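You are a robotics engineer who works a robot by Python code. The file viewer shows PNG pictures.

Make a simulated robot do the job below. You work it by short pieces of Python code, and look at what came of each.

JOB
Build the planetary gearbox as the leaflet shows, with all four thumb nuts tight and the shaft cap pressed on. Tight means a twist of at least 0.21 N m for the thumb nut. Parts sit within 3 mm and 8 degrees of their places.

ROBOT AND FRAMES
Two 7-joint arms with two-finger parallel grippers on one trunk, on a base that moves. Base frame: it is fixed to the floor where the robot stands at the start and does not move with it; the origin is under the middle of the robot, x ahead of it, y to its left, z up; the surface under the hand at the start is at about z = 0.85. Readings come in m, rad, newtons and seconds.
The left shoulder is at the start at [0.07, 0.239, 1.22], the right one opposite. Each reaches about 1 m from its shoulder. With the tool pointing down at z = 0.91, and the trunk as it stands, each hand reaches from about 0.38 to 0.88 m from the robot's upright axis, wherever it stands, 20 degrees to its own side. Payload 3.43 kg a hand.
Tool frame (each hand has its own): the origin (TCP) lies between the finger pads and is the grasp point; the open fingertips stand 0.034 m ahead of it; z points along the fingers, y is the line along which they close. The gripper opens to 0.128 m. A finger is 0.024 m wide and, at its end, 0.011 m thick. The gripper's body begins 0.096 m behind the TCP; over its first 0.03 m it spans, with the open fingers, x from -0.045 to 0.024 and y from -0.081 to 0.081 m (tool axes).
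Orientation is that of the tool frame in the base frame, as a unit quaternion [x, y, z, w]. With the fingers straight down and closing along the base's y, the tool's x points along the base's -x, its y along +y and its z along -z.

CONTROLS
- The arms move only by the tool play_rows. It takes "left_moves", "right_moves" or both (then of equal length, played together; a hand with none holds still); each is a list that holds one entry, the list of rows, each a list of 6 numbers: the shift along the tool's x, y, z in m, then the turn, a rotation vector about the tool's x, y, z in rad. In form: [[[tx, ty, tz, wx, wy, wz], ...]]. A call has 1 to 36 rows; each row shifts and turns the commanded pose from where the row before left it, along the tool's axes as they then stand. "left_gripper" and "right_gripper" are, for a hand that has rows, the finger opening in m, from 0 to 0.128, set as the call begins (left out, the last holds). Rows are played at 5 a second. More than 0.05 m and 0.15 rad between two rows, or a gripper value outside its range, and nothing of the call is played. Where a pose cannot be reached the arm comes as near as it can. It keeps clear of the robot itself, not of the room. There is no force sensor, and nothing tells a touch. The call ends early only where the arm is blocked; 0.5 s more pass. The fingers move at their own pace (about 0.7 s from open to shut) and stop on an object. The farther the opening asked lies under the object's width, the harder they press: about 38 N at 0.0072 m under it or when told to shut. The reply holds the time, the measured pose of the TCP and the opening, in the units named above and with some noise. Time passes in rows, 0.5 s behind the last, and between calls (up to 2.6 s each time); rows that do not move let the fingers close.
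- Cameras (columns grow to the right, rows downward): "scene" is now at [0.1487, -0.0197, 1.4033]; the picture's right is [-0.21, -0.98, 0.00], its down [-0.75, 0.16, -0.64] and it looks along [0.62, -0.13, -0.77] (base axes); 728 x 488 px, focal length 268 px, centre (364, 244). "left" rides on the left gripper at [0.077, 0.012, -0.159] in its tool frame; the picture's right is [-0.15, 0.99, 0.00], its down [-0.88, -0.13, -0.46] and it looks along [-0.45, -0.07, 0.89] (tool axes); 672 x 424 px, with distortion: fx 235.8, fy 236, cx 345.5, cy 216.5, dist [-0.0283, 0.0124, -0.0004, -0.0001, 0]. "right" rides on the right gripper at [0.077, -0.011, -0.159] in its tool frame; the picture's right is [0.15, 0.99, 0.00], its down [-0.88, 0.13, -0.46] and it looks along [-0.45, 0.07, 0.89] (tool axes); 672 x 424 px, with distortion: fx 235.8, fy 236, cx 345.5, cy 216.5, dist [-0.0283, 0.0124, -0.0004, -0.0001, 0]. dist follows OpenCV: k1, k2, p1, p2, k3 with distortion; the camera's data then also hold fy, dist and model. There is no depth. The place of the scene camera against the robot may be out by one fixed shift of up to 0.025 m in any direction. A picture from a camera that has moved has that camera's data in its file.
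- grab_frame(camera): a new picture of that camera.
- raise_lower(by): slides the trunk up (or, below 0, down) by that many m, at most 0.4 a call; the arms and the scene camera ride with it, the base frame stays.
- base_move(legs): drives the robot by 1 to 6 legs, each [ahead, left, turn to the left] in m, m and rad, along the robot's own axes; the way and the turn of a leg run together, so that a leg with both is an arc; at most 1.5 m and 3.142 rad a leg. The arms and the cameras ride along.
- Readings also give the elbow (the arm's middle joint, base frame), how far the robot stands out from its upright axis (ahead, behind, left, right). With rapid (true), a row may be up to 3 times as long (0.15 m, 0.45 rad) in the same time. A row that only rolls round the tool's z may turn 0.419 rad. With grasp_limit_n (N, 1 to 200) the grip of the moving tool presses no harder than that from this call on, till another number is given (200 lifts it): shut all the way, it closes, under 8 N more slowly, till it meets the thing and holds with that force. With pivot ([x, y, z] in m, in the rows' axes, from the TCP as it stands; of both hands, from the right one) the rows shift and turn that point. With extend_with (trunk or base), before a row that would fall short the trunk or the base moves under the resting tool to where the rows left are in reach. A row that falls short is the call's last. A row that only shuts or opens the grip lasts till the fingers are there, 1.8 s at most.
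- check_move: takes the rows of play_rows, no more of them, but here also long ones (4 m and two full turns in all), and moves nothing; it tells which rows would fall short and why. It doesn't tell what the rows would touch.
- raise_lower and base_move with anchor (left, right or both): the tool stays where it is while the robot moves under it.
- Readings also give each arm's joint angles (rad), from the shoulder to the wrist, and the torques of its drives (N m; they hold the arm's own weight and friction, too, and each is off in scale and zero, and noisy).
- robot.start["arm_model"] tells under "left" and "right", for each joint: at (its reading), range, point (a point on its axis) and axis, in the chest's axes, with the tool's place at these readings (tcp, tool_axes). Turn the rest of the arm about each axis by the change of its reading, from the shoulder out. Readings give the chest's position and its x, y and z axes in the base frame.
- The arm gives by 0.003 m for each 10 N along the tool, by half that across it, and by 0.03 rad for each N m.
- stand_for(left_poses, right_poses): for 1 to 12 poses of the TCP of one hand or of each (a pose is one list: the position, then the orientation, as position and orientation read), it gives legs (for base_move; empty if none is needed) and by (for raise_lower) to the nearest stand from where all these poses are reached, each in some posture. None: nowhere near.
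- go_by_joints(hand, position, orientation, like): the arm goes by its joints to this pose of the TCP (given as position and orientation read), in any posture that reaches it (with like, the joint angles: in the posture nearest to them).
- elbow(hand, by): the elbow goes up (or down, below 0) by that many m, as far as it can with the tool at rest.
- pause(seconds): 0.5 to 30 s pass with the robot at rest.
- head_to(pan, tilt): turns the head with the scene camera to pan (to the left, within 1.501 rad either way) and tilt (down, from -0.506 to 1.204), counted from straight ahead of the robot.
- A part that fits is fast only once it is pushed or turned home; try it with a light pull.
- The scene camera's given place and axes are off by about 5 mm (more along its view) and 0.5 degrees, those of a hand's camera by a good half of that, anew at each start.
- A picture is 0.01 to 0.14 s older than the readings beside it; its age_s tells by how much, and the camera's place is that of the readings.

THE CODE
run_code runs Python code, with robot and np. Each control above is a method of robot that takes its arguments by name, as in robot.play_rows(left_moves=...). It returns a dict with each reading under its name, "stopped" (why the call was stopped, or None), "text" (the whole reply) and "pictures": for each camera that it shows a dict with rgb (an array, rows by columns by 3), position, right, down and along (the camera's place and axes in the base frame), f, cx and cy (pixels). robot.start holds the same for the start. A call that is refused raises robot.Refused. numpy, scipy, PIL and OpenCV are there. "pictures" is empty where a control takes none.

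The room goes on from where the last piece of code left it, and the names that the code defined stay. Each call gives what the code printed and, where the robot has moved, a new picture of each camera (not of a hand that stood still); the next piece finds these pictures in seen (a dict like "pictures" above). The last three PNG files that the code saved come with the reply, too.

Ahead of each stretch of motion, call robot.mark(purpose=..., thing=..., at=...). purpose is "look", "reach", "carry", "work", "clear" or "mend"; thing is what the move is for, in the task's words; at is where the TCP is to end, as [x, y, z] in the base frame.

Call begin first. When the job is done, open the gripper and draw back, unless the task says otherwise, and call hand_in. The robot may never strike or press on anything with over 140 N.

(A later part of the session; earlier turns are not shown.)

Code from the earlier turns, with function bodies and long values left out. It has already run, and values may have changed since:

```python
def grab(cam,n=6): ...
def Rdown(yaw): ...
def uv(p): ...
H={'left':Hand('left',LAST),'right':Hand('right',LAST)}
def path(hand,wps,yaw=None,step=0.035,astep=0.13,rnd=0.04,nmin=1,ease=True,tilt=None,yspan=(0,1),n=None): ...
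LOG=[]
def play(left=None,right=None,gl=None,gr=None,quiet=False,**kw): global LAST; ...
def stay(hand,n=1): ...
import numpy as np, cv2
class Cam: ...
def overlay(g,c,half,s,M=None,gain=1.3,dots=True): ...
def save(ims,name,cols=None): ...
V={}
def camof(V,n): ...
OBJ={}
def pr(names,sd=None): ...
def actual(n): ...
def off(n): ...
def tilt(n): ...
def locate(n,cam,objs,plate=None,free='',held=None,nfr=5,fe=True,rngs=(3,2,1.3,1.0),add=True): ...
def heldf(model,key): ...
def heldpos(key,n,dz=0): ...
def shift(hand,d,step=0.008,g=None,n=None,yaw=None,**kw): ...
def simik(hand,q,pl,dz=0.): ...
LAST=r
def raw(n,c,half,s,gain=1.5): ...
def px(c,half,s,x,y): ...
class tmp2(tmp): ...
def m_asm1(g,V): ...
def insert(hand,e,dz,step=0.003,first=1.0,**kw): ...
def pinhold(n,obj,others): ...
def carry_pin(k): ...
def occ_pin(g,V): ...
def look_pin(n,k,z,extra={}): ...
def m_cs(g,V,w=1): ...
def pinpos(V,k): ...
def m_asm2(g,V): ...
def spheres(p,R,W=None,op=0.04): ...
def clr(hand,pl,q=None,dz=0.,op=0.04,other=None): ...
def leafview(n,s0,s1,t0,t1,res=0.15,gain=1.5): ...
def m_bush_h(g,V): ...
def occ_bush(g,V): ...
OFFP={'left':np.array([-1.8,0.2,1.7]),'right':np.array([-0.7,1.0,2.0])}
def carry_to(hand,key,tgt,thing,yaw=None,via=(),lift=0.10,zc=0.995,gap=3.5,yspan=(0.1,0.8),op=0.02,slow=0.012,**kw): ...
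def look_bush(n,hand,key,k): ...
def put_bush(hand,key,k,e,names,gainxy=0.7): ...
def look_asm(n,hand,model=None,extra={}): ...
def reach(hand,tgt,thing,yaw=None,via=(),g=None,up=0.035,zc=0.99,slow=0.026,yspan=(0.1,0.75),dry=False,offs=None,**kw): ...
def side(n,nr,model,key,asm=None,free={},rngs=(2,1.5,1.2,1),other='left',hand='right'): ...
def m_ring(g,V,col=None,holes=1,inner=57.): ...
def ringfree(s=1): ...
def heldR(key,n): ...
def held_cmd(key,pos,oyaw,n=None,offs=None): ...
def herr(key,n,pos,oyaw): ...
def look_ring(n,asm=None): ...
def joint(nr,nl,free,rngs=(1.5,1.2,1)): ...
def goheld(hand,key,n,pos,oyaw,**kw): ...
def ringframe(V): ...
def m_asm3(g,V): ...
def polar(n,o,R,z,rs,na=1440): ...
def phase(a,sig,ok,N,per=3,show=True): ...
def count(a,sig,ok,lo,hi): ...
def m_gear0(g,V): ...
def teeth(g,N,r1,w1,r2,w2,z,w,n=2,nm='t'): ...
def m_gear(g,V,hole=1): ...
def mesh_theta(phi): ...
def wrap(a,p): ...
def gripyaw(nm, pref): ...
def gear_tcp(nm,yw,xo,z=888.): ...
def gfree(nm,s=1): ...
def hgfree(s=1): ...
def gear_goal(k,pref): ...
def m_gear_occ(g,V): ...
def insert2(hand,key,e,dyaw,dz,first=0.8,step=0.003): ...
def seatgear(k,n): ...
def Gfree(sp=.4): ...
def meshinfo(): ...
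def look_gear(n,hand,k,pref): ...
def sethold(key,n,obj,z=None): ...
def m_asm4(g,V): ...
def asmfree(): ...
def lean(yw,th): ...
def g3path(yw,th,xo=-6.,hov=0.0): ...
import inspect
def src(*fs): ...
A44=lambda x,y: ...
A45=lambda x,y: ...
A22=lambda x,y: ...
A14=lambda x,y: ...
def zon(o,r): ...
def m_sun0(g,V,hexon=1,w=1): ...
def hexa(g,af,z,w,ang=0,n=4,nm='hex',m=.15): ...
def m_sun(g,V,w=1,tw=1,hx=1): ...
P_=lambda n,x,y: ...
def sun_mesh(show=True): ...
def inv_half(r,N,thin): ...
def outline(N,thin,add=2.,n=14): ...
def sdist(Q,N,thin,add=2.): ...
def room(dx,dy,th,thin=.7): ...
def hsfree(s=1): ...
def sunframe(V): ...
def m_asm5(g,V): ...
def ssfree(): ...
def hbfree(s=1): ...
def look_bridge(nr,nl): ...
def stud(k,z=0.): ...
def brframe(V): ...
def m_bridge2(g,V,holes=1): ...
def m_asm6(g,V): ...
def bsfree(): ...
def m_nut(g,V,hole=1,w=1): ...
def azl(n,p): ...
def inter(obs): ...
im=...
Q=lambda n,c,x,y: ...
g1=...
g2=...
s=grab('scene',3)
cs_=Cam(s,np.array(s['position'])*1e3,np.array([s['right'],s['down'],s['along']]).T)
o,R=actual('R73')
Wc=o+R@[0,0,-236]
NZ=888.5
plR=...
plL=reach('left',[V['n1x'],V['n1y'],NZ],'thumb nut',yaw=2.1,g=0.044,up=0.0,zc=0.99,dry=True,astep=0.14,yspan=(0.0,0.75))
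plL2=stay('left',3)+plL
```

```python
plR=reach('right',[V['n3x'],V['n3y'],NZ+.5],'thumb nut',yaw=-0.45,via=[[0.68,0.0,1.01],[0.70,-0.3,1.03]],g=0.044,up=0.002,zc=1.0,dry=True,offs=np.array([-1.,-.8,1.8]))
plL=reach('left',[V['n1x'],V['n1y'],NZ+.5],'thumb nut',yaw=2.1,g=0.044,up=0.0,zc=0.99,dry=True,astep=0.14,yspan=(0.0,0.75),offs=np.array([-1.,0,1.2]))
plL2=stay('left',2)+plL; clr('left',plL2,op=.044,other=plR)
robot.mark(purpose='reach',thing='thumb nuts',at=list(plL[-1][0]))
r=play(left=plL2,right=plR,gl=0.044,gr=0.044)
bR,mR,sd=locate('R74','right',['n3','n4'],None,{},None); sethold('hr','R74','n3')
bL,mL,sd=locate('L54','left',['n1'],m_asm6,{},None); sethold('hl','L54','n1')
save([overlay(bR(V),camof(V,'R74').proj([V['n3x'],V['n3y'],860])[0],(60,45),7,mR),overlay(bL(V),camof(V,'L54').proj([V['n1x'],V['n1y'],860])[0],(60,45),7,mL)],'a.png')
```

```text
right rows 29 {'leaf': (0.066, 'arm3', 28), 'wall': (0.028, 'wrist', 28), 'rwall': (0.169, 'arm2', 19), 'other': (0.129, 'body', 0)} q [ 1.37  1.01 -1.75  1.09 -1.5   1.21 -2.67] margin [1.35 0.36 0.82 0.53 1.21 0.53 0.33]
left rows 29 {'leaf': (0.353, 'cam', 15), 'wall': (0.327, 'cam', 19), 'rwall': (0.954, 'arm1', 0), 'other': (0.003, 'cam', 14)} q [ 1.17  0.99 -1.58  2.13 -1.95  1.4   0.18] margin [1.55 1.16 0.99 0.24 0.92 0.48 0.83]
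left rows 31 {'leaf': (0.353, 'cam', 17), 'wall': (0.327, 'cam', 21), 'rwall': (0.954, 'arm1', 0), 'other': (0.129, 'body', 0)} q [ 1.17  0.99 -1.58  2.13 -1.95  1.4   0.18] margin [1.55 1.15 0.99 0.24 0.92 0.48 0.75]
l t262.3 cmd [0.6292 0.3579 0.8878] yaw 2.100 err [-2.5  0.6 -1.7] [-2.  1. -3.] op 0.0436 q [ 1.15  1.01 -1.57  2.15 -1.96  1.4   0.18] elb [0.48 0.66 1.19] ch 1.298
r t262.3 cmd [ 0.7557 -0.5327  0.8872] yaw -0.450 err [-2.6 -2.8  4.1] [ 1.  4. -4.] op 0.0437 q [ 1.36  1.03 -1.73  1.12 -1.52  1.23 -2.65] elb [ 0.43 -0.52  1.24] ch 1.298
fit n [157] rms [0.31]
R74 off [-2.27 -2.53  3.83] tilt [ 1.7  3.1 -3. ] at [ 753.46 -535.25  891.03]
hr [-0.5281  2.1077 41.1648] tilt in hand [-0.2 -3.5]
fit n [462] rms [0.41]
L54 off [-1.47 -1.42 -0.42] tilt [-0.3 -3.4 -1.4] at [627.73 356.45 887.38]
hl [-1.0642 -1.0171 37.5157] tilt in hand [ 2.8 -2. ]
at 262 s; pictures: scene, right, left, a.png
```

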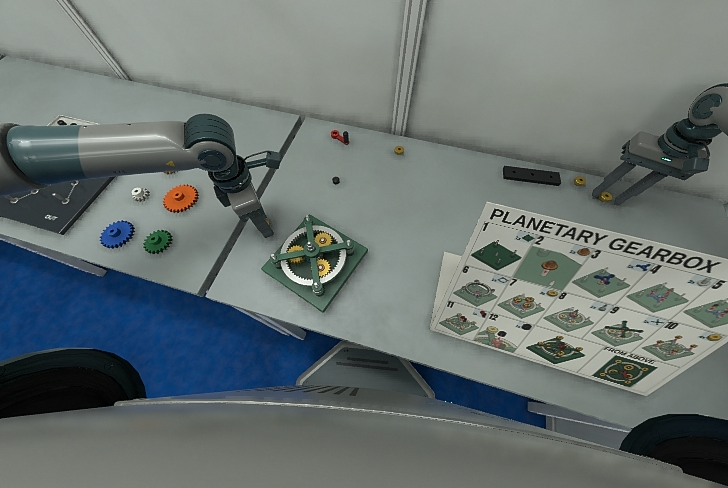

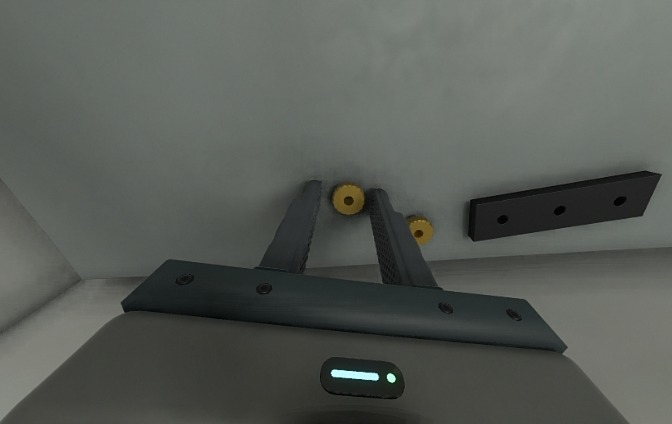

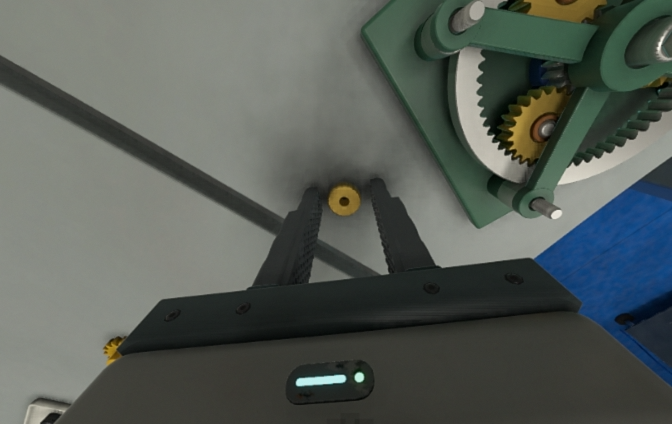

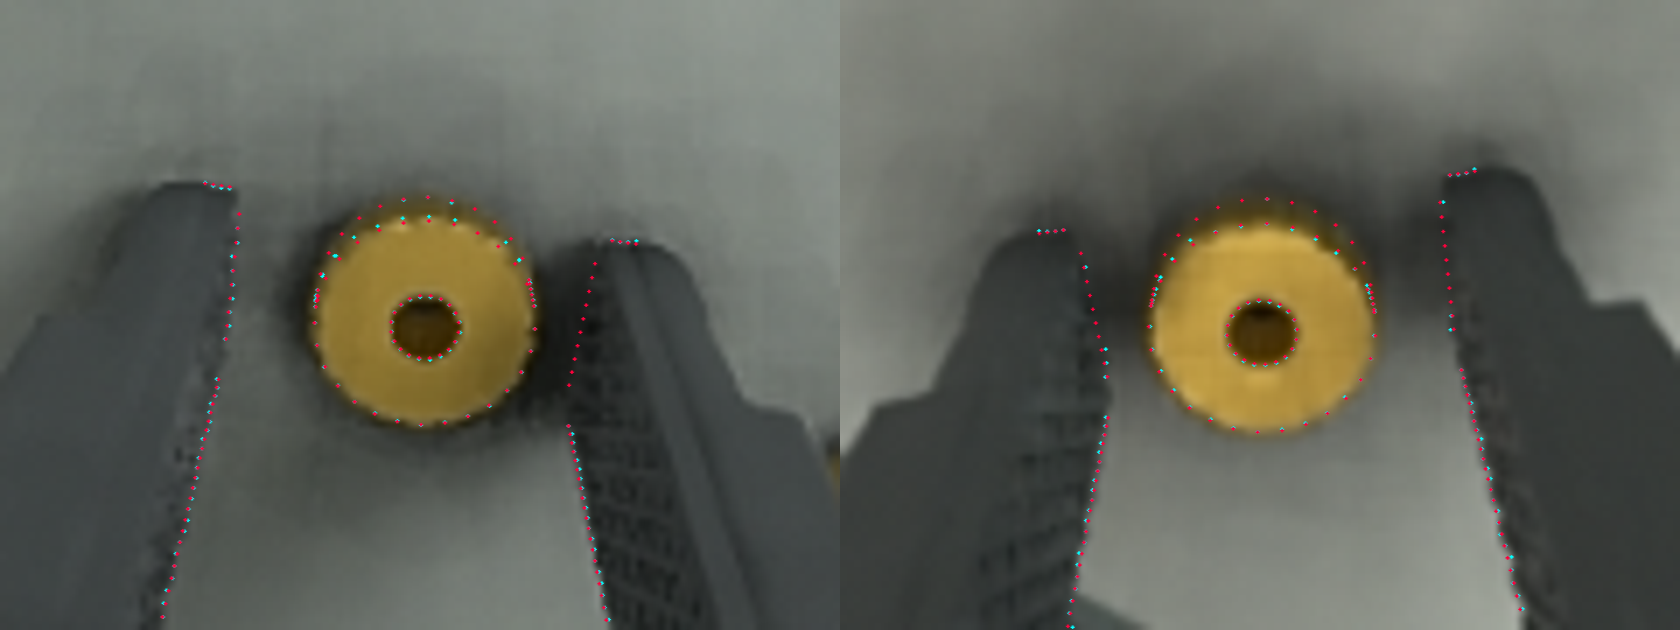

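```python
def gpl(hand,dx,dy,dz):
    pl=path(hand,[H[hand].p+(H[hand].R@np.array([dx,dy,0])+[0,0,dz])*1e-3],n=1); return pl*3
r=play(left=gpl('left',-.8,-.7,.7),right=gpl('right',-.4,1.6,-2.3),gl=0.,gr=0.,grasp_limit_n=25)
V['hlx']=V['hly']=V['hrx']=V['hry']=0.; V['hlz']=38.3; V['hrz']=39.
def m_nut_h(g,V): m_nut(g,V)
hl=heldf(m_nut_h,'hl'); hrn=heldf(m_nut_h,'hr')
def nfree(k,s=1): return {k+'x':(V[k+'x'],s),k+'y':(0,.3),k+'z':(V[k+'z'],.8*s)}
bR,mR,sd=locate('R75','right',['n4'],None,nfree('hr'),hrn,fe=False); pr('hrx hry hrz',sd); print(heldpos('hr','R75'))
bL,mL,sd=locate('L55','left',[],m_asm6,nfree('hl'),hl,fe=False); pr('hlx hly hlz',sd); print(heldpos('hl','L55'))
save([overlay(bR(V),camof(V,'R75').proj([V['n3x'],V['n3y'],860])[0],(60,45),7,mR),overlay(bL(V),camof(V,'L55').proj([V['n1x'],V['n1y'],860])[0],(60,45),7,mL)],'a.png')
```

```text
l t263.5 cmd [0.6294 0.3589 0.8885] yaw 2.100 err [-0.8 -0.3 -0.2] [-1.  3. -1.] op 0.0267 q [ 1.16  1.01 -1.57  2.15 -1.95  1.4   0.18] elb [0.49 0.66 1.19] ch 1.298
r t263.5 cmd [ 0.7568 -0.5314  0.8849] yaw -0.450 err [-1.6 -2.4  4.1] [ 1.  6. -4.] op 0.027 q [ 1.36  1.02 -1.73  1.11 -1.52  1.22 -2.65] elb [ 0.43 -0.51  1.24] ch 1.298
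fit n [100] rms [0.34]
R75 off [-1.91 -2.13  3.68] tilt [ 1.8  5.5 -3.2] at [ 754.88 -533.58  888.58]
hrx=0.06(0.26) hry=-0.02(0.08) hrz=38.17(0.57)
[ 754.6062 -533.5066  850.4027]
fit n [393] rms [0.43]
L55 off [-0.22 -1.03  0.03] tilt [ 1.4 -1.2  0.1] at [629.19 357.89 888.53]
hlx=-0.27(0.26) hly=0.03(0.08) hlz=38.54(0.59)
[629.0689 358.1555 849.996 ]
at 264 s; pictures: scene, right, left, a.png
```

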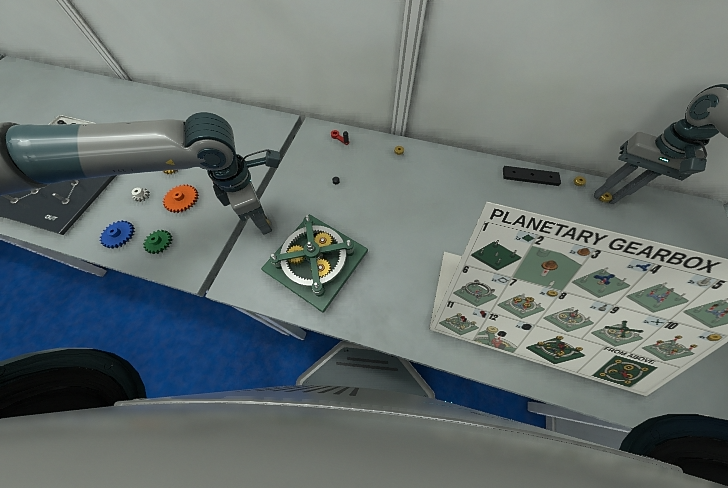

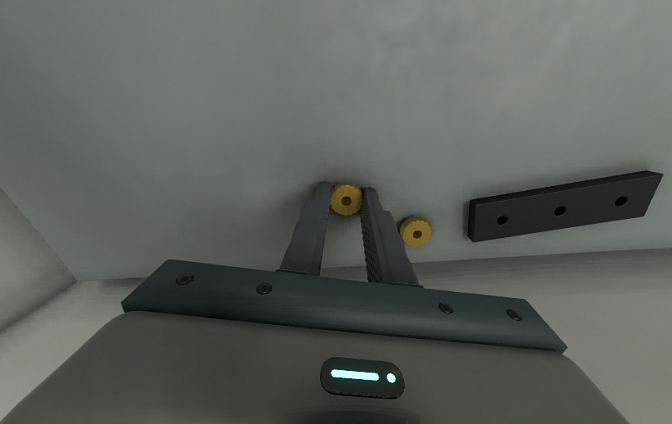

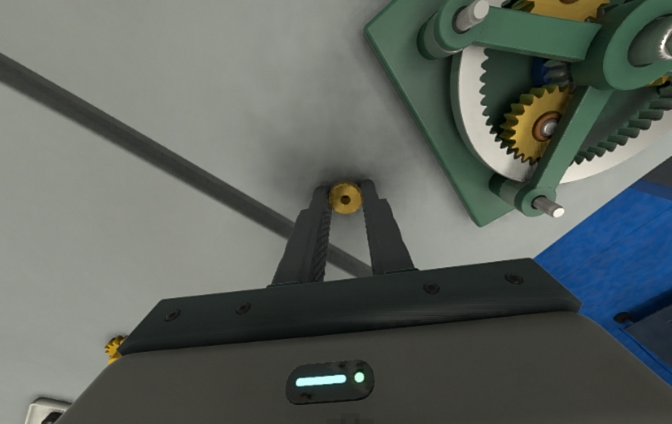

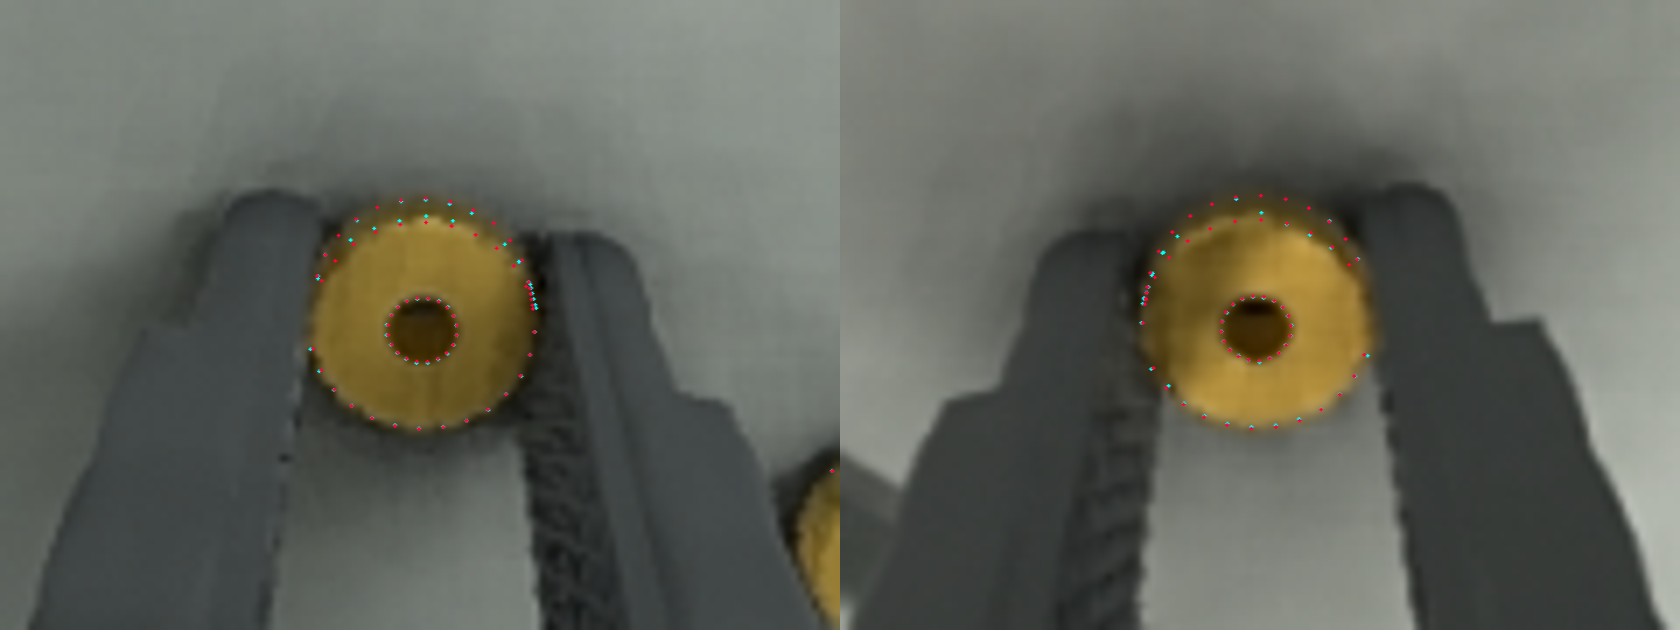

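```python
del OBJ['n1'],OBJ['n3']
V['hlz']=38.5; V['hrz']=38.5; V['hrx']=0.1
OFFP['left']=np.array([-0.8,-0.5,0.3])
plL=carry_to('left','hl',stud(3,923.),'thumb nut',yaw=4.25,lift=0.10,zc=0.995,gap=3.5,op=0.027,yspan=(0.05,0.85),astep=0.14)
cur=H['right'].p.copy()
plR=path('right',[cur+[0,0,0.13],[0.70,-0.3,1.03],[0.69,-0.02,1.02]],yaw=0.1,step=0.045,rnd=0.06,yspan=(0.4,1.0))
clr('right',plR,op=.027,other=plL); clr('left',plL,op=.027,other=plR)
with tmp2('left',plL[-1]): st=path('left',[plL[-1][0]-[0,0,.02]],yaw=-1.1,n=14,ease=False)
clr('left',plL+st,op=.04,other=plR+[plR[-1]]*20)
r=play(left=plL,right=plR)
b,m,sd=locate('L56','left',[],m_asm6,nfree('hl',.3),hl,fe=False,rngs=(2.5,1.5,1.2,1)); pr('hlx hly hlz',sd); e,w=herr('hl','L56',stud(3,923.),0)
bb,m2,sd=side('R76','L56',m_nut_h,'hl',m_asm6,other='right',hand='left')
sd,M=joint('L56','R76',nfree('hl',.5)); pr('hlx hly hlz',sd); e,w=herr('hl','L56',stud(3,923.),0); print(np.round(off('L56')*1e3,2),tilt('L56'))
save([overlay(b(V),camof(V,'L56').proj(stud(3,923.))[0],(130,100),4,M[0]),overlay(bb(V),camof(V,'R76').proj(stud(3,923.))[0],(50,50),8,M[1])],'a.png')
```

```text
left rows 27 {'leaf': (0.277, 'body', 21), 'wall': (0.299, 'cam', 9), 'rwall': (0.952, 'arm1', 26), 'other': (0.349, 'arm1', 26)} q [ 1.19  0.72 -1.4   2.21 -1.85  1.67  2.61] margin [1.7  1.13 1.   0.26 0.92 0.29 0.37]
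right rows 19 {'leaf': (0.068, 'arm3', 0), 'wall': (0.027, 'wrist', 2), 'rwall': (0.167, 'arm2', 6), 'other': (0.118, 'body', 18)} q [ 1.57  0.48 -1.69  1.91 -1.61  1.46 -1.86] margin [1.37 0.88 0.84 0.56 1.25 0.54 0.36]
left rows 27 {'leaf': (0.277, 'body', 21), 'wall': (0.299, 'cam', 9), 'rwall': (0.952, 'arm1', 26), 'other': (0.105, 'body', 23)} q [ 1.19  0.72 -1.4   2.21 -1.85  1.67  2.61] margin [1.7  1.13 1.   0.26 0.92 0.29 0.37]
left rows 41 {'leaf': (0.208, 'cam', 34), 'wall': (0.283, 'cam', 30), 'rwall': (0.899, 'cam', 34), 'other': (0.062, 'cam', 32)} q [ 1.52  0.7  -1.87  2.2  -1.81  1.33 -2.66] margin [1.45 1.11 0.7  0.26 0.92 0.29 0.34]
l t270.3 cmd [0.6194 0.2367 0.9647] yaw 4.250 err [-1.4  0.3  0.5] [-2. -1.  2.] op 0.0267 q [ 1.18  0.73 -1.4   2.24 -1.86  1.68  2.63] elb [0.56 0.57 1.18] ch 1.299
r t270.3 cmd [ 0.69 -0.02  1.02] yaw 0.100 err [ 0.4 -1.2  0.6] [-0.  4.  0.] op 0.027 q [ 1.58  0.49 -1.7   1.92 -1.61  1.46 -1.85] elb [ 0.59 -0.34  1.3 ] ch 1.299
fit n [418] rms [0.34]
L56 off [-1.38  0.76  0.32] tilt [-0.3 -2.5  0.9] at [617.98 237.42 965.02]
hlx=-0.18(0.11) hly=0.11(0.07) hlz=38.60(0.22)
err [ 0.37 -1.29 -3.42] rot mrad [    3.     -1.3 -2152.3]
fit n [639] rms [0.4]
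fit n [417, 645] rms [0.34, 0.39]
hlx=0.03(0.09) hly=0.20(0.06) hlz=38.24(0.17)
err [ 0.1  -1.49 -3.89] rot mrad [    2.7    -1.9 -2152.5]
[-1.26  0.82  0.43] [-0.6249 -2.1257  1.0903]
at 270 s; pictures: scene, right, left
```

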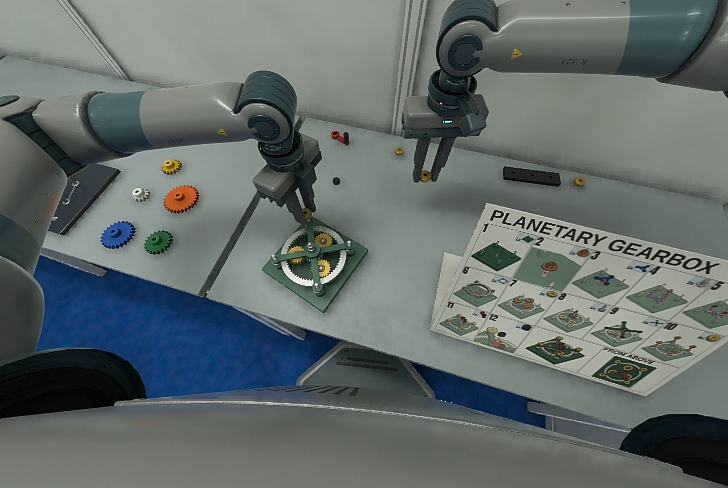

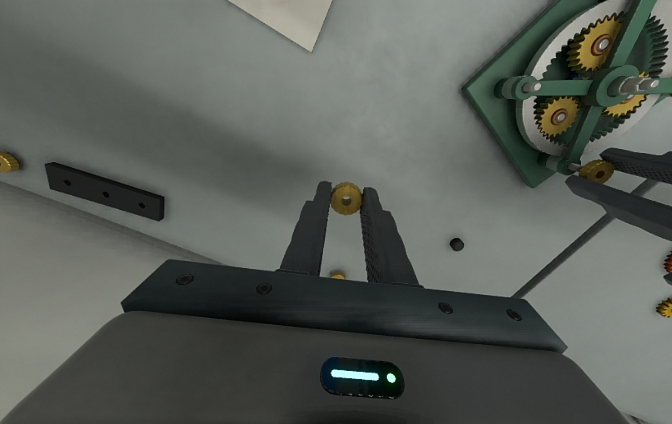

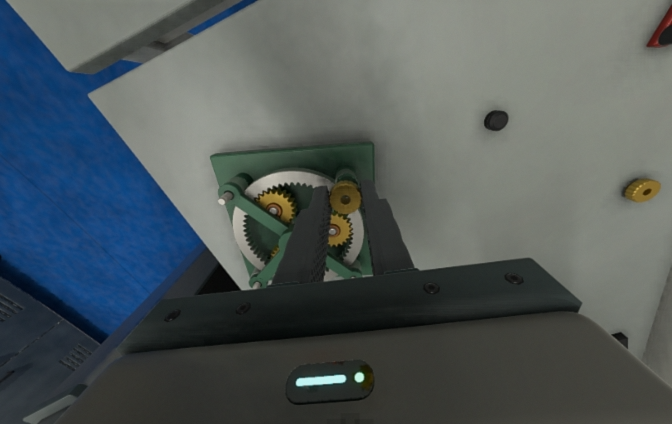

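```python
def look_nut(n,hand,k,ns=None,asm=None,free=True,img=True):
    key='h'+hand[0]; hf=heldf(m_nut_h,key); asm=asm or m_asm6; oth='right' if hand=='left' else 'left'
    b,m,sd=locate(n,hand,[],asm,nfree(key,.5),hf,fe=False,rngs=(2.5,1.5,1.2,1)); ims=[]
    if ns:
        bb,m2,sd=side(ns,n,m_nut_h,key,asm,other=oth,hand=hand); sd,M=joint(n,ns,nfree(key,.7)); m=M[0]
        ims.append(overlay(bb(V),camof(V,ns).proj(stud(k,920.))[0],(45,45),9,M[1],gain=1.6))
    pr([key+a for a in 'xyz'],sd); P=heldpos(key,n); o,R=actual(n); tq=LAST[hand+'_joint torques'][6]
    print('nut bottom z %.2f  nut-stud'%P[2],np.round((P-stud(k))[:2],2),' tcp-stud',np.round((o+R@[0,0,30]-stud(k))[:2],2),'off',np.round(off(n)*1e3,2),'tilt',np.round(tilt(n),1),'tq %.2f'%tq)
    ims.insert(0,overlay(b(V),camof(V,n).proj(stud(k,920.))[0],(60,45),9,m,gain=1.6))
    if img: save(ims,'a.png')
    return (stud(k)-P)[:2],P
robot.mark(purpose='carry',thing='thumb nut',at=list(H['left'].p+[0,-0.001,-0.0065]))
r=insert('left',[0.15,-1.25],6.5,step=0.002,first=1.2)
e,P=look_nut('L57','left',3,'R77')
```

```text
l t271.4 cmd [0.6195 0.2354 0.9582] yaw 4.250 err [-1.6  1.5  0.2] [-2. -1. -1.] op 0.0267 q [ 1.2   0.73 -1.42  2.23 -1.86  1.66  2.63] elb [0.57 0.57 1.17] ch 1.296
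fit n [400] rms [0.33]
L57 off [-1.2   0.65  0.46] tilt [-0.4 -1.6  0.8] at [618.31 236.05 958.66]
fit n [638] rms [0.4]
fit n [403, 642] rms [0.33, 0.4]
hlx=0.02(0.09) hly=0.17(0.06) hlz=38.20(0.18)
nut bottom z 920.54  nut-stud [0.13 0.11]  tcp-stud [-0.05  0.17] off [-1.13  0.68  0.54] tilt [-0.5 -1.4  1. ] tq -0.04
at 271 s; pictures: scene, left
```

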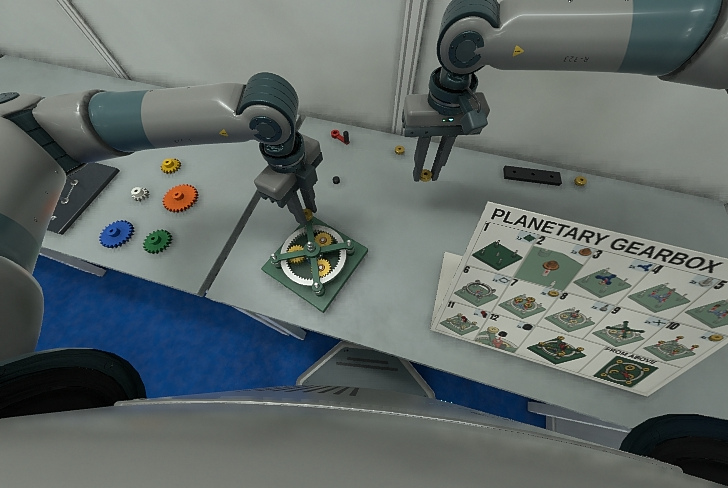

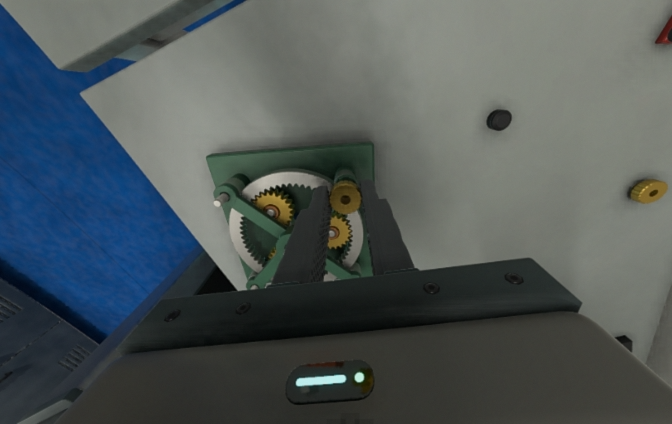

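```python
_src=inspect.getsource(look_nut).replace("(45,45),9,","(60,45),8,").replace("(60,45),9,","(60,45),8,"); exec(_src)
r=shift('left',[0,0,-4.0],step=0.003)
e,P=look_nut('L58','left',3,'R78')
```

```text
l t272.2 cmd [0.6195 0.2354 0.9542] yaw 4.250 err [-1.6 -0.  -0. ] [-2. -1.  2.] op 0.0267 q [ 1.19  0.73 -1.42  2.23 -1.87  1.66  2.63] elb [0.56 0.57 1.17] ch 1.296
fit n [402] rms [0.34]
L58 off [-1.    0.23  1.17] tilt [ 0.1 -1.5  1.1] at [618.51 235.64 955.37]
fit n [641] rms [0.4]
fit n [401, 645] rms [0.35, 0.4]
hlx=0.01(0.09) hly=0.16(0.06) hlz=38.14(0.18)
nut bottom z 917.28  nut-stud [ 0.31 -0.3 ]  tcp-stud [ 0.16 -0.23] off [-0.91  0.26  1.23] tilt [-0.  -1.1  1.2] tq 0.00
at 272 s; pictures: scene, left, a.png
```

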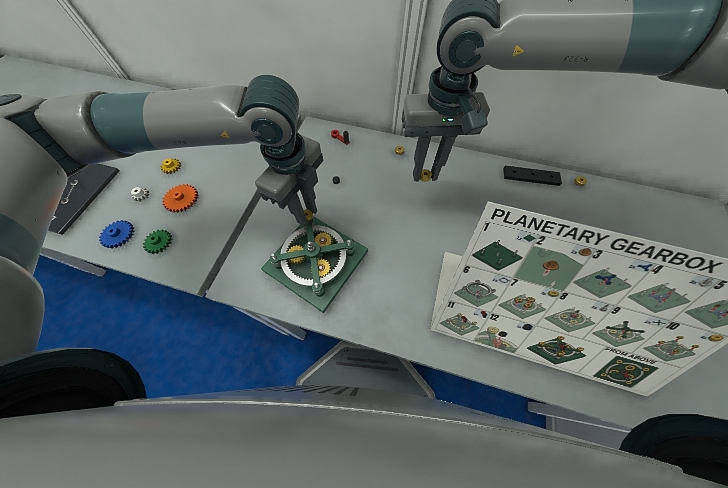

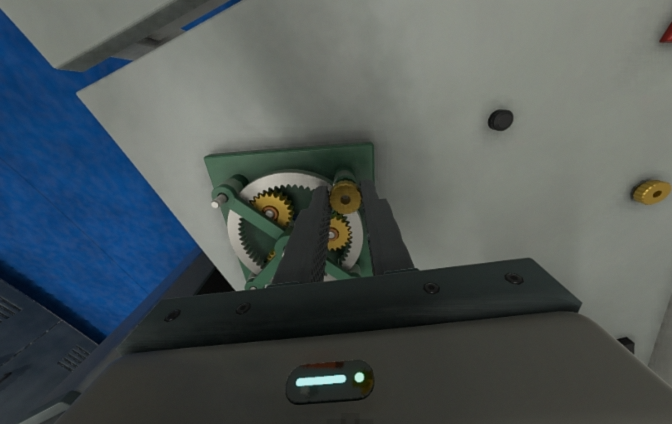

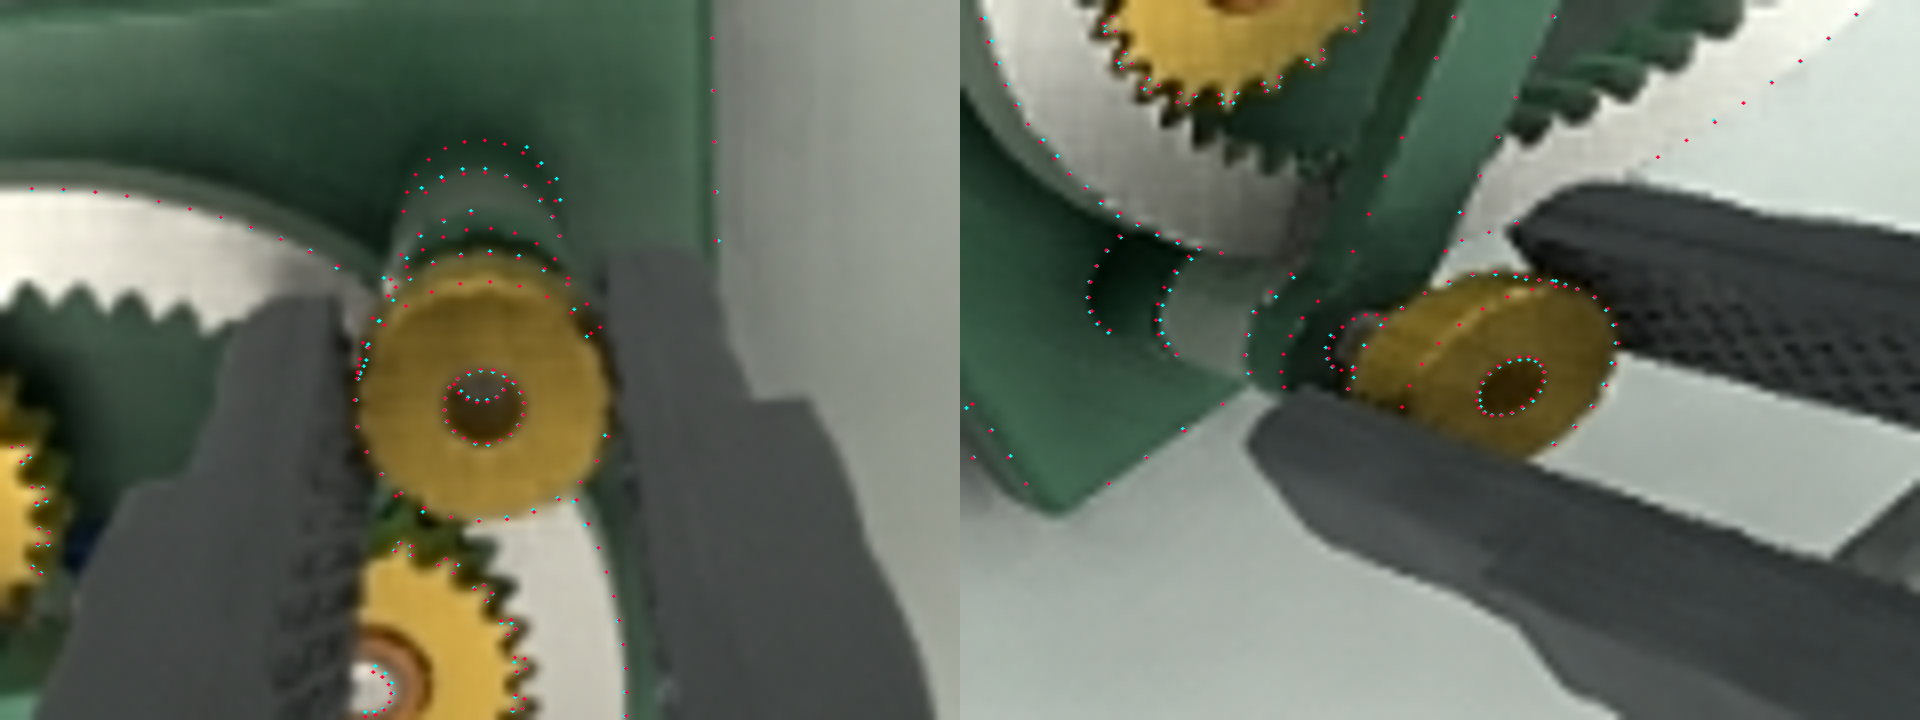

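```python
r=shift('left',[0,0,-1.5],step=0.003)
e,P=look_nut('L59','left',3,'R79',img=False)
for l in [l for l in LOG if l[0]=='left'][-4:]: print(l[8],np.round(l[4],1))
```

```text
l t272.7 cmd [0.6195 0.2354 0.9527] yaw 4.250 err [-0.6  0.3  0.8] [-2. -1.  2.] op 0.0267 q [ 1.19  0.73 -1.42  2.23 -1.87  1.66  2.63] elb [0.56 0.57 1.17] ch 1.296
fit n [397] rms [0.35]
L59 off [-1.    0.55  1.27] tilt [ 0.  -2.4  1.2] at [618.51 235.95 953.97]
fit n [642] rms [0.4]
fit n [396, 643] rms [0.34, 0.39]
hlx=0.06(0.10) hly=0.18(0.06) hlz=38.16(0.18)
nut bottom z 915.86  nut-stud [0.39 0.04]  tcp-stud [0.18 0.07] off [-0.92  0.56  1.31] tilt [-0.  -2.1  1.3] tq -0.07
[21.0, 3.45, 7.43, 2.64, -0.03, 0.04, -0.05] [-1.4  0.3  0.5]
[20.86, 4.05, 7.66, 2.57, -0.13, -0.04, -0.04] [-1.6  1.5  0.2]
[21.04, 4.07, 7.5, 2.66, -0.08, -0.04, 0.0] [-1.6 -0.  -0. ]
[20.86, 4.05, 7.2, 2.55, -0.09, -0.05, -0.07] [-0.6  0.3  0.8]
at 273 s; pictures: scene
```

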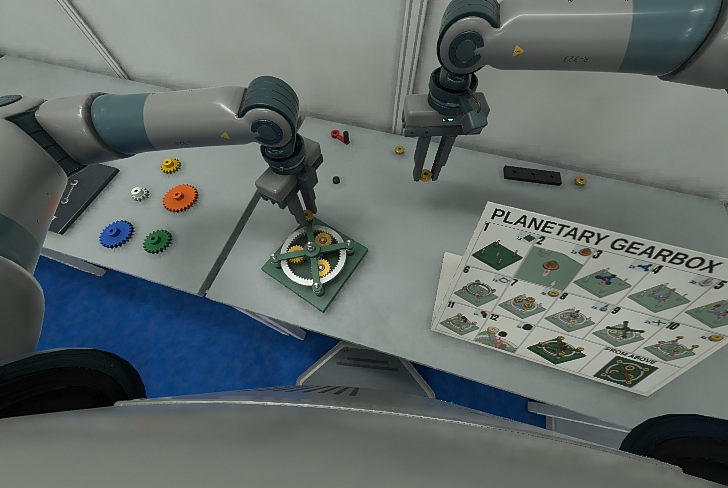

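```python
r=shift('left',[-0.2,0,-4.0],step=0.003)
e,P=look_nut('L60','left',3,'R80')
for l in [l for l in LOG if l[0]=='left'][-2:]: print(l[8],np.round(l[4],1))
```

```text
l t273.4 cmd [0.6193 0.2354 0.9487] yaw 4.250 err [-1.7 -0.2  3.1] [-2. -4. -1.] op 0.0267 q [ 1.18  0.73 -1.43  2.22 -1.87  1.65  2.62] elb [0.56 0.57 1.17] ch 1.296
fit n [390] rms [0.33]
L60 off [-1.01  0.5   3.24] tilt [-0.7 -3.2  0.7] at [618.31 235.91 951.94]
fit n [634] rms [0.39]
fit n [389, 634] rms [0.32, 0.39]
hlx=-0.02(0.10) hly=0.17(0.06) hlz=38.33(0.18)
nut bottom z 913.61  nut-stud [ 0.13 -0.11]  tcp-stud [-0.03 -0.01] off [-0.96  0.5   3.24] tilt [-0.8 -2.9  0.7] tq -0.05
[20.86, 4.05, 7.2, 2.55, -0.09, -0.05, -0.07] [-0.6  0.3  0.8]
[19.05, 4.67, 6.37, 1.7, -0.33, 0.08, -0.05] [-1.7 -0.2  3.1]
at 273 s; pictures: scene, a.png
```

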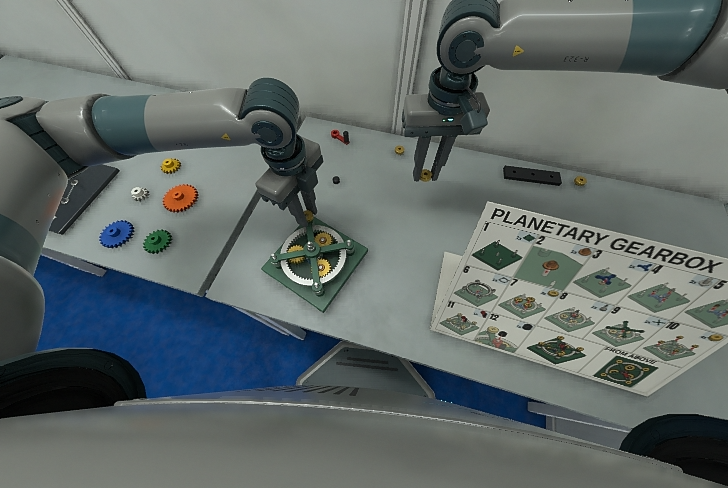

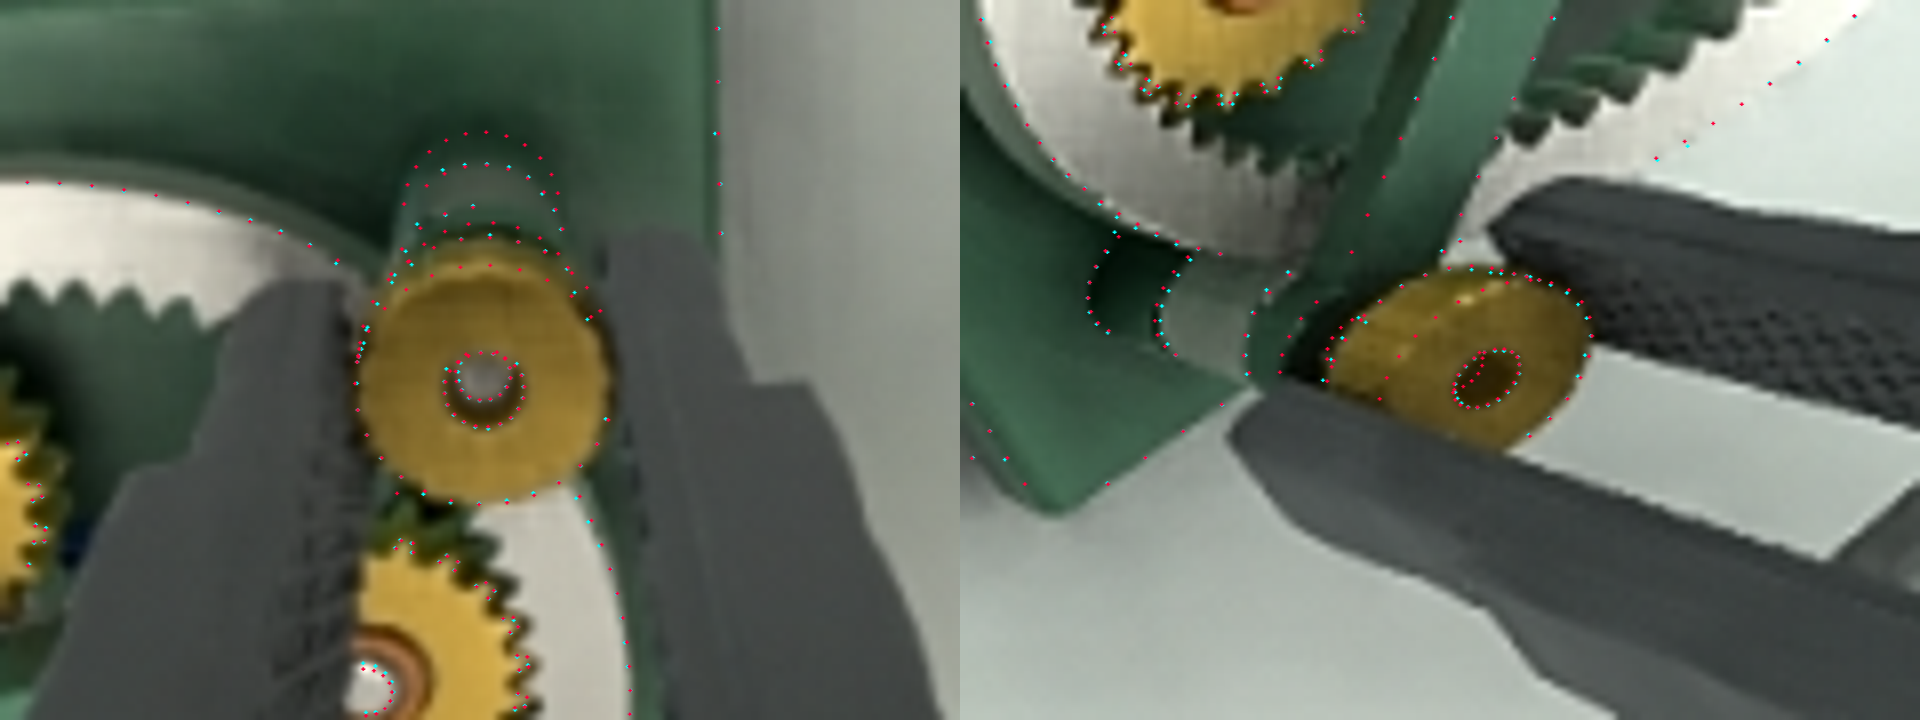

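```python
def twist(hand,ang,dz=0.,d=(0,0),astep=0.34,g=None,lead=0,**kw):
    """turn clockwise (seen from above) by ang about the tool's axis, feeding dz mm down"""
    h=H[hand]; n=int(np.ceil(abs(ang)/astep)); T0=h.R@Rdown(h.yaw).T; pl=stay(hand,lead) if lead else []
    for s in np.arange(1,n+1)/n:
        y=h.yaw-ang*s; pl.append((h.p+np.array([d[0]*min(1,2*s),d[1]*min(1,2*s),-dz*s])*1e-3,T0@Rdown(y),y))
    return pl
robot.mark(purpose='work',thing='thumb nut',at=list(H['left'].p+[0,0,-0.007]))
r=play(left=twist('left',2.7,1.0),rapid=True)
e,P=look_nut('L61','left',3,'R81'); print(LAST['left_joint torques'])
```

```text
l t275.5 cmd [0.6193 0.2354 0.9477] yaw 1.550 err [-0.7  0.3  4.5] [ 3. -6.  5.] op 0.0267 q [ 1.38  0.73 -1.68  2.22 -1.83  1.48 -0.02] elb [0.58 0.57 1.23] ch 1.297
fit n [685] rms [0.38]
L61 off [-0.87  0.3   3.78] tilt [-0.3 -7.  12.8] at [618.44 235.7  951.48]
fit n [643] rms [0.4]
fit n [685, 640] rms [0.38, 0.4]
hlx=-0.34(0.15) hly=0.08(0.06) hlz=38.73(0.26)
nut bottom z 912.73  nut-stud [0.17 0.14]  tcp-stud [ 0.19 -0.19] off [-0.85  0.31  3.76] tilt [-0.4 -6.8 12.8] tq -0.04
[18.93, 0.54, 5.48, 2.61, 0.42, -0.72, -0.04]
at 276 s; pictures: scene, left, a.png
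```

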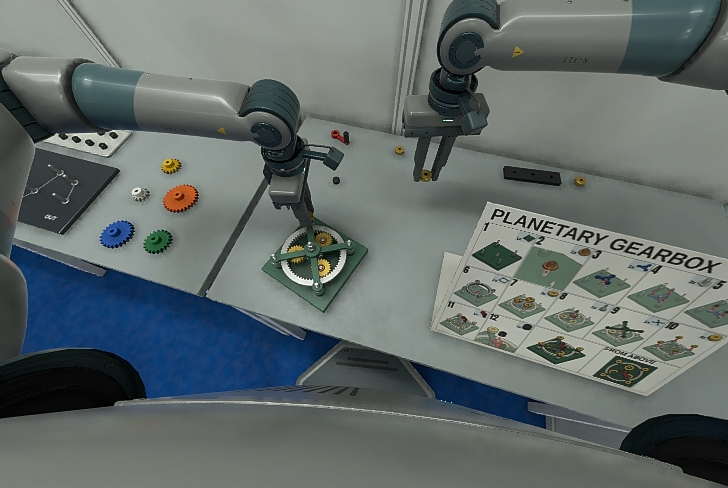

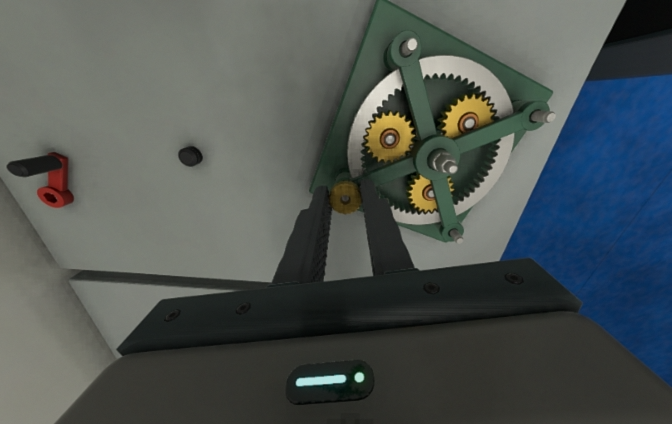

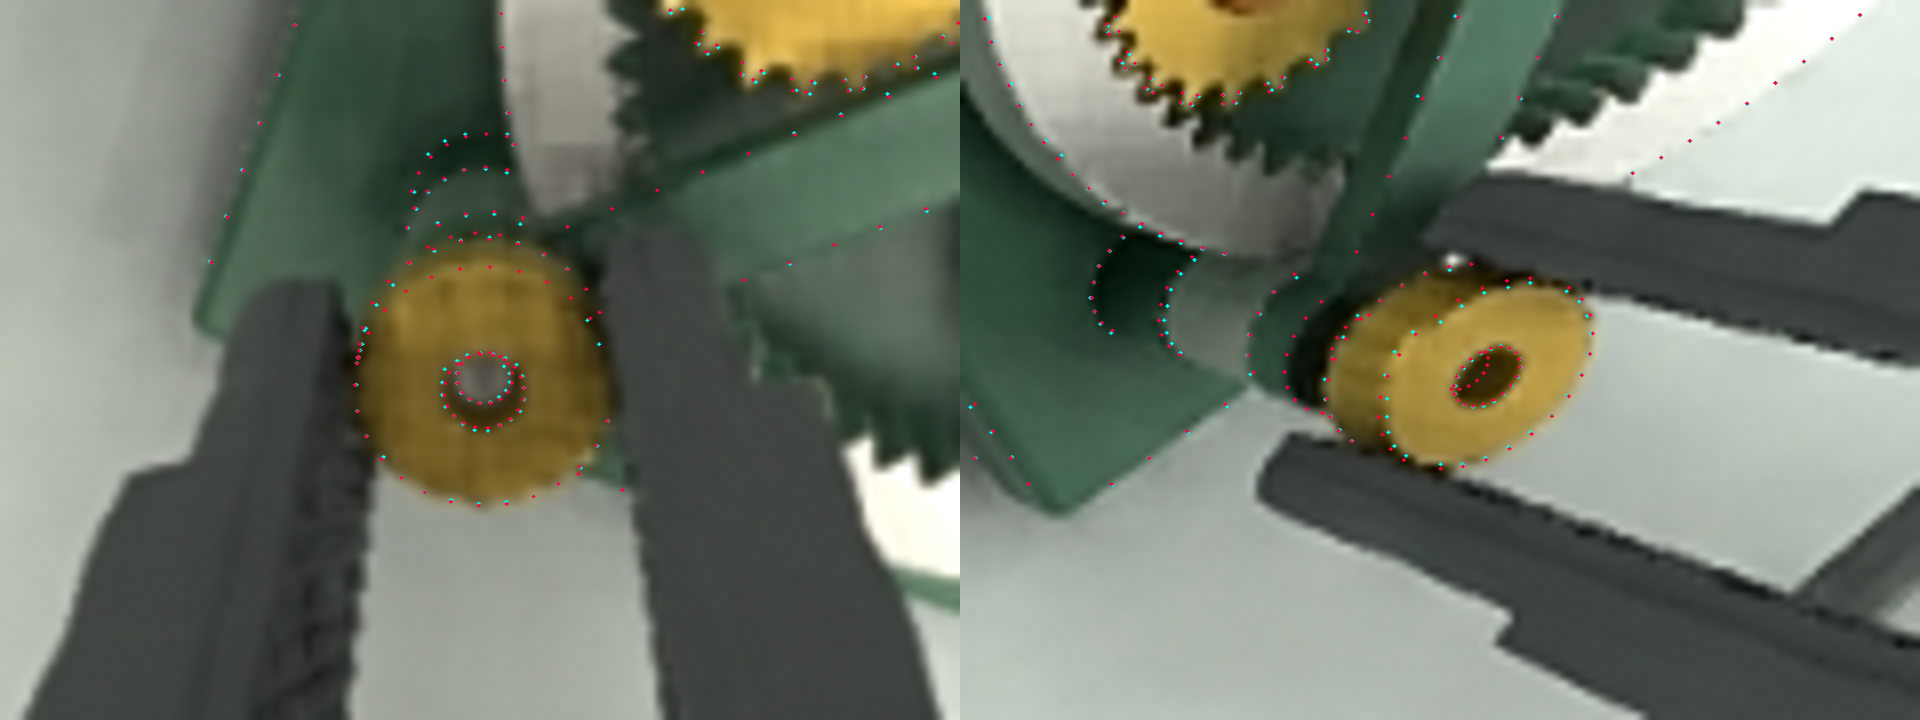

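```python
r=play(left=twist('left',2.7,0.2),rapid=True)
e,P=look_nut('L62','left',3,'R82'); print(LAST['left_joint torques'])
for n in ('R76','R78','R80','R81','R82'): print(n,np.round(actual(n)[0],2),np.round(tilt(n),1),np.round(camof(V,n).proj(stud(1,923.))[0],2),np.round(camof(V,n).proj(stud(2,923.))[0],2))
```

```text
l t277.7 cmd [0.6193 0.2354 0.9475] yaw -1.150 err [-0.8  0.2  3.3] [-4.  0.  2.] op 0.0267 q [ 1.56  0.7  -1.9   2.22 -1.8   1.3  -2.68] elb [0.59 0.56 1.28] ch 1.299
fit n [575] rms [0.36]
L62 off [-0.83  0.38  2.91] tilt [-3.1  0.2  9.7] at [618.48 235.79 950.41]
fit n [633] rms [0.42]
fit n [575, 633] rms [0.36, 0.39]
hlx=-0.16(0.08) hly=0.08(0.06) hlz=38.13(0.15)
nut bottom z 912.34  nut-stud [ 0.12 -0.33]  tcp-stud [-0.02 -0.19] off [-0.86  0.4   2.97] tilt [-3.2 -0.2  9.8] tq 0.01
[20.42, 0.72, 5.45, 2.1, 0.28, 0.08, 0.01]
R76 [ 690.14  -22.48 1021.67] [-0.4  2.  -1.7] [695.5  -43.75] [537.97  86.25]
R78 [ 689.75  -22.58 1021.74] [-0.9  1.7 -1.7] [695.29 -43.  ] [537.91  86.71]
R80 [ 689.7   -22.72 1022.11] [-0.9  1.2 -1.1] [694.91 -42.41] [537.82  86.89]
R81 [ 689.98  -22.97 1021.61] [-0.8  2.  -1.2] [696.15 -43.11] [538.45  86.69]
R82 [ 690.01  -23.31 1021.24] [ 0.   2.6 -1.8] [696.58 -43.33] [538.78  86.66]
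at 278 s; pictures: scene, left, a.png
```

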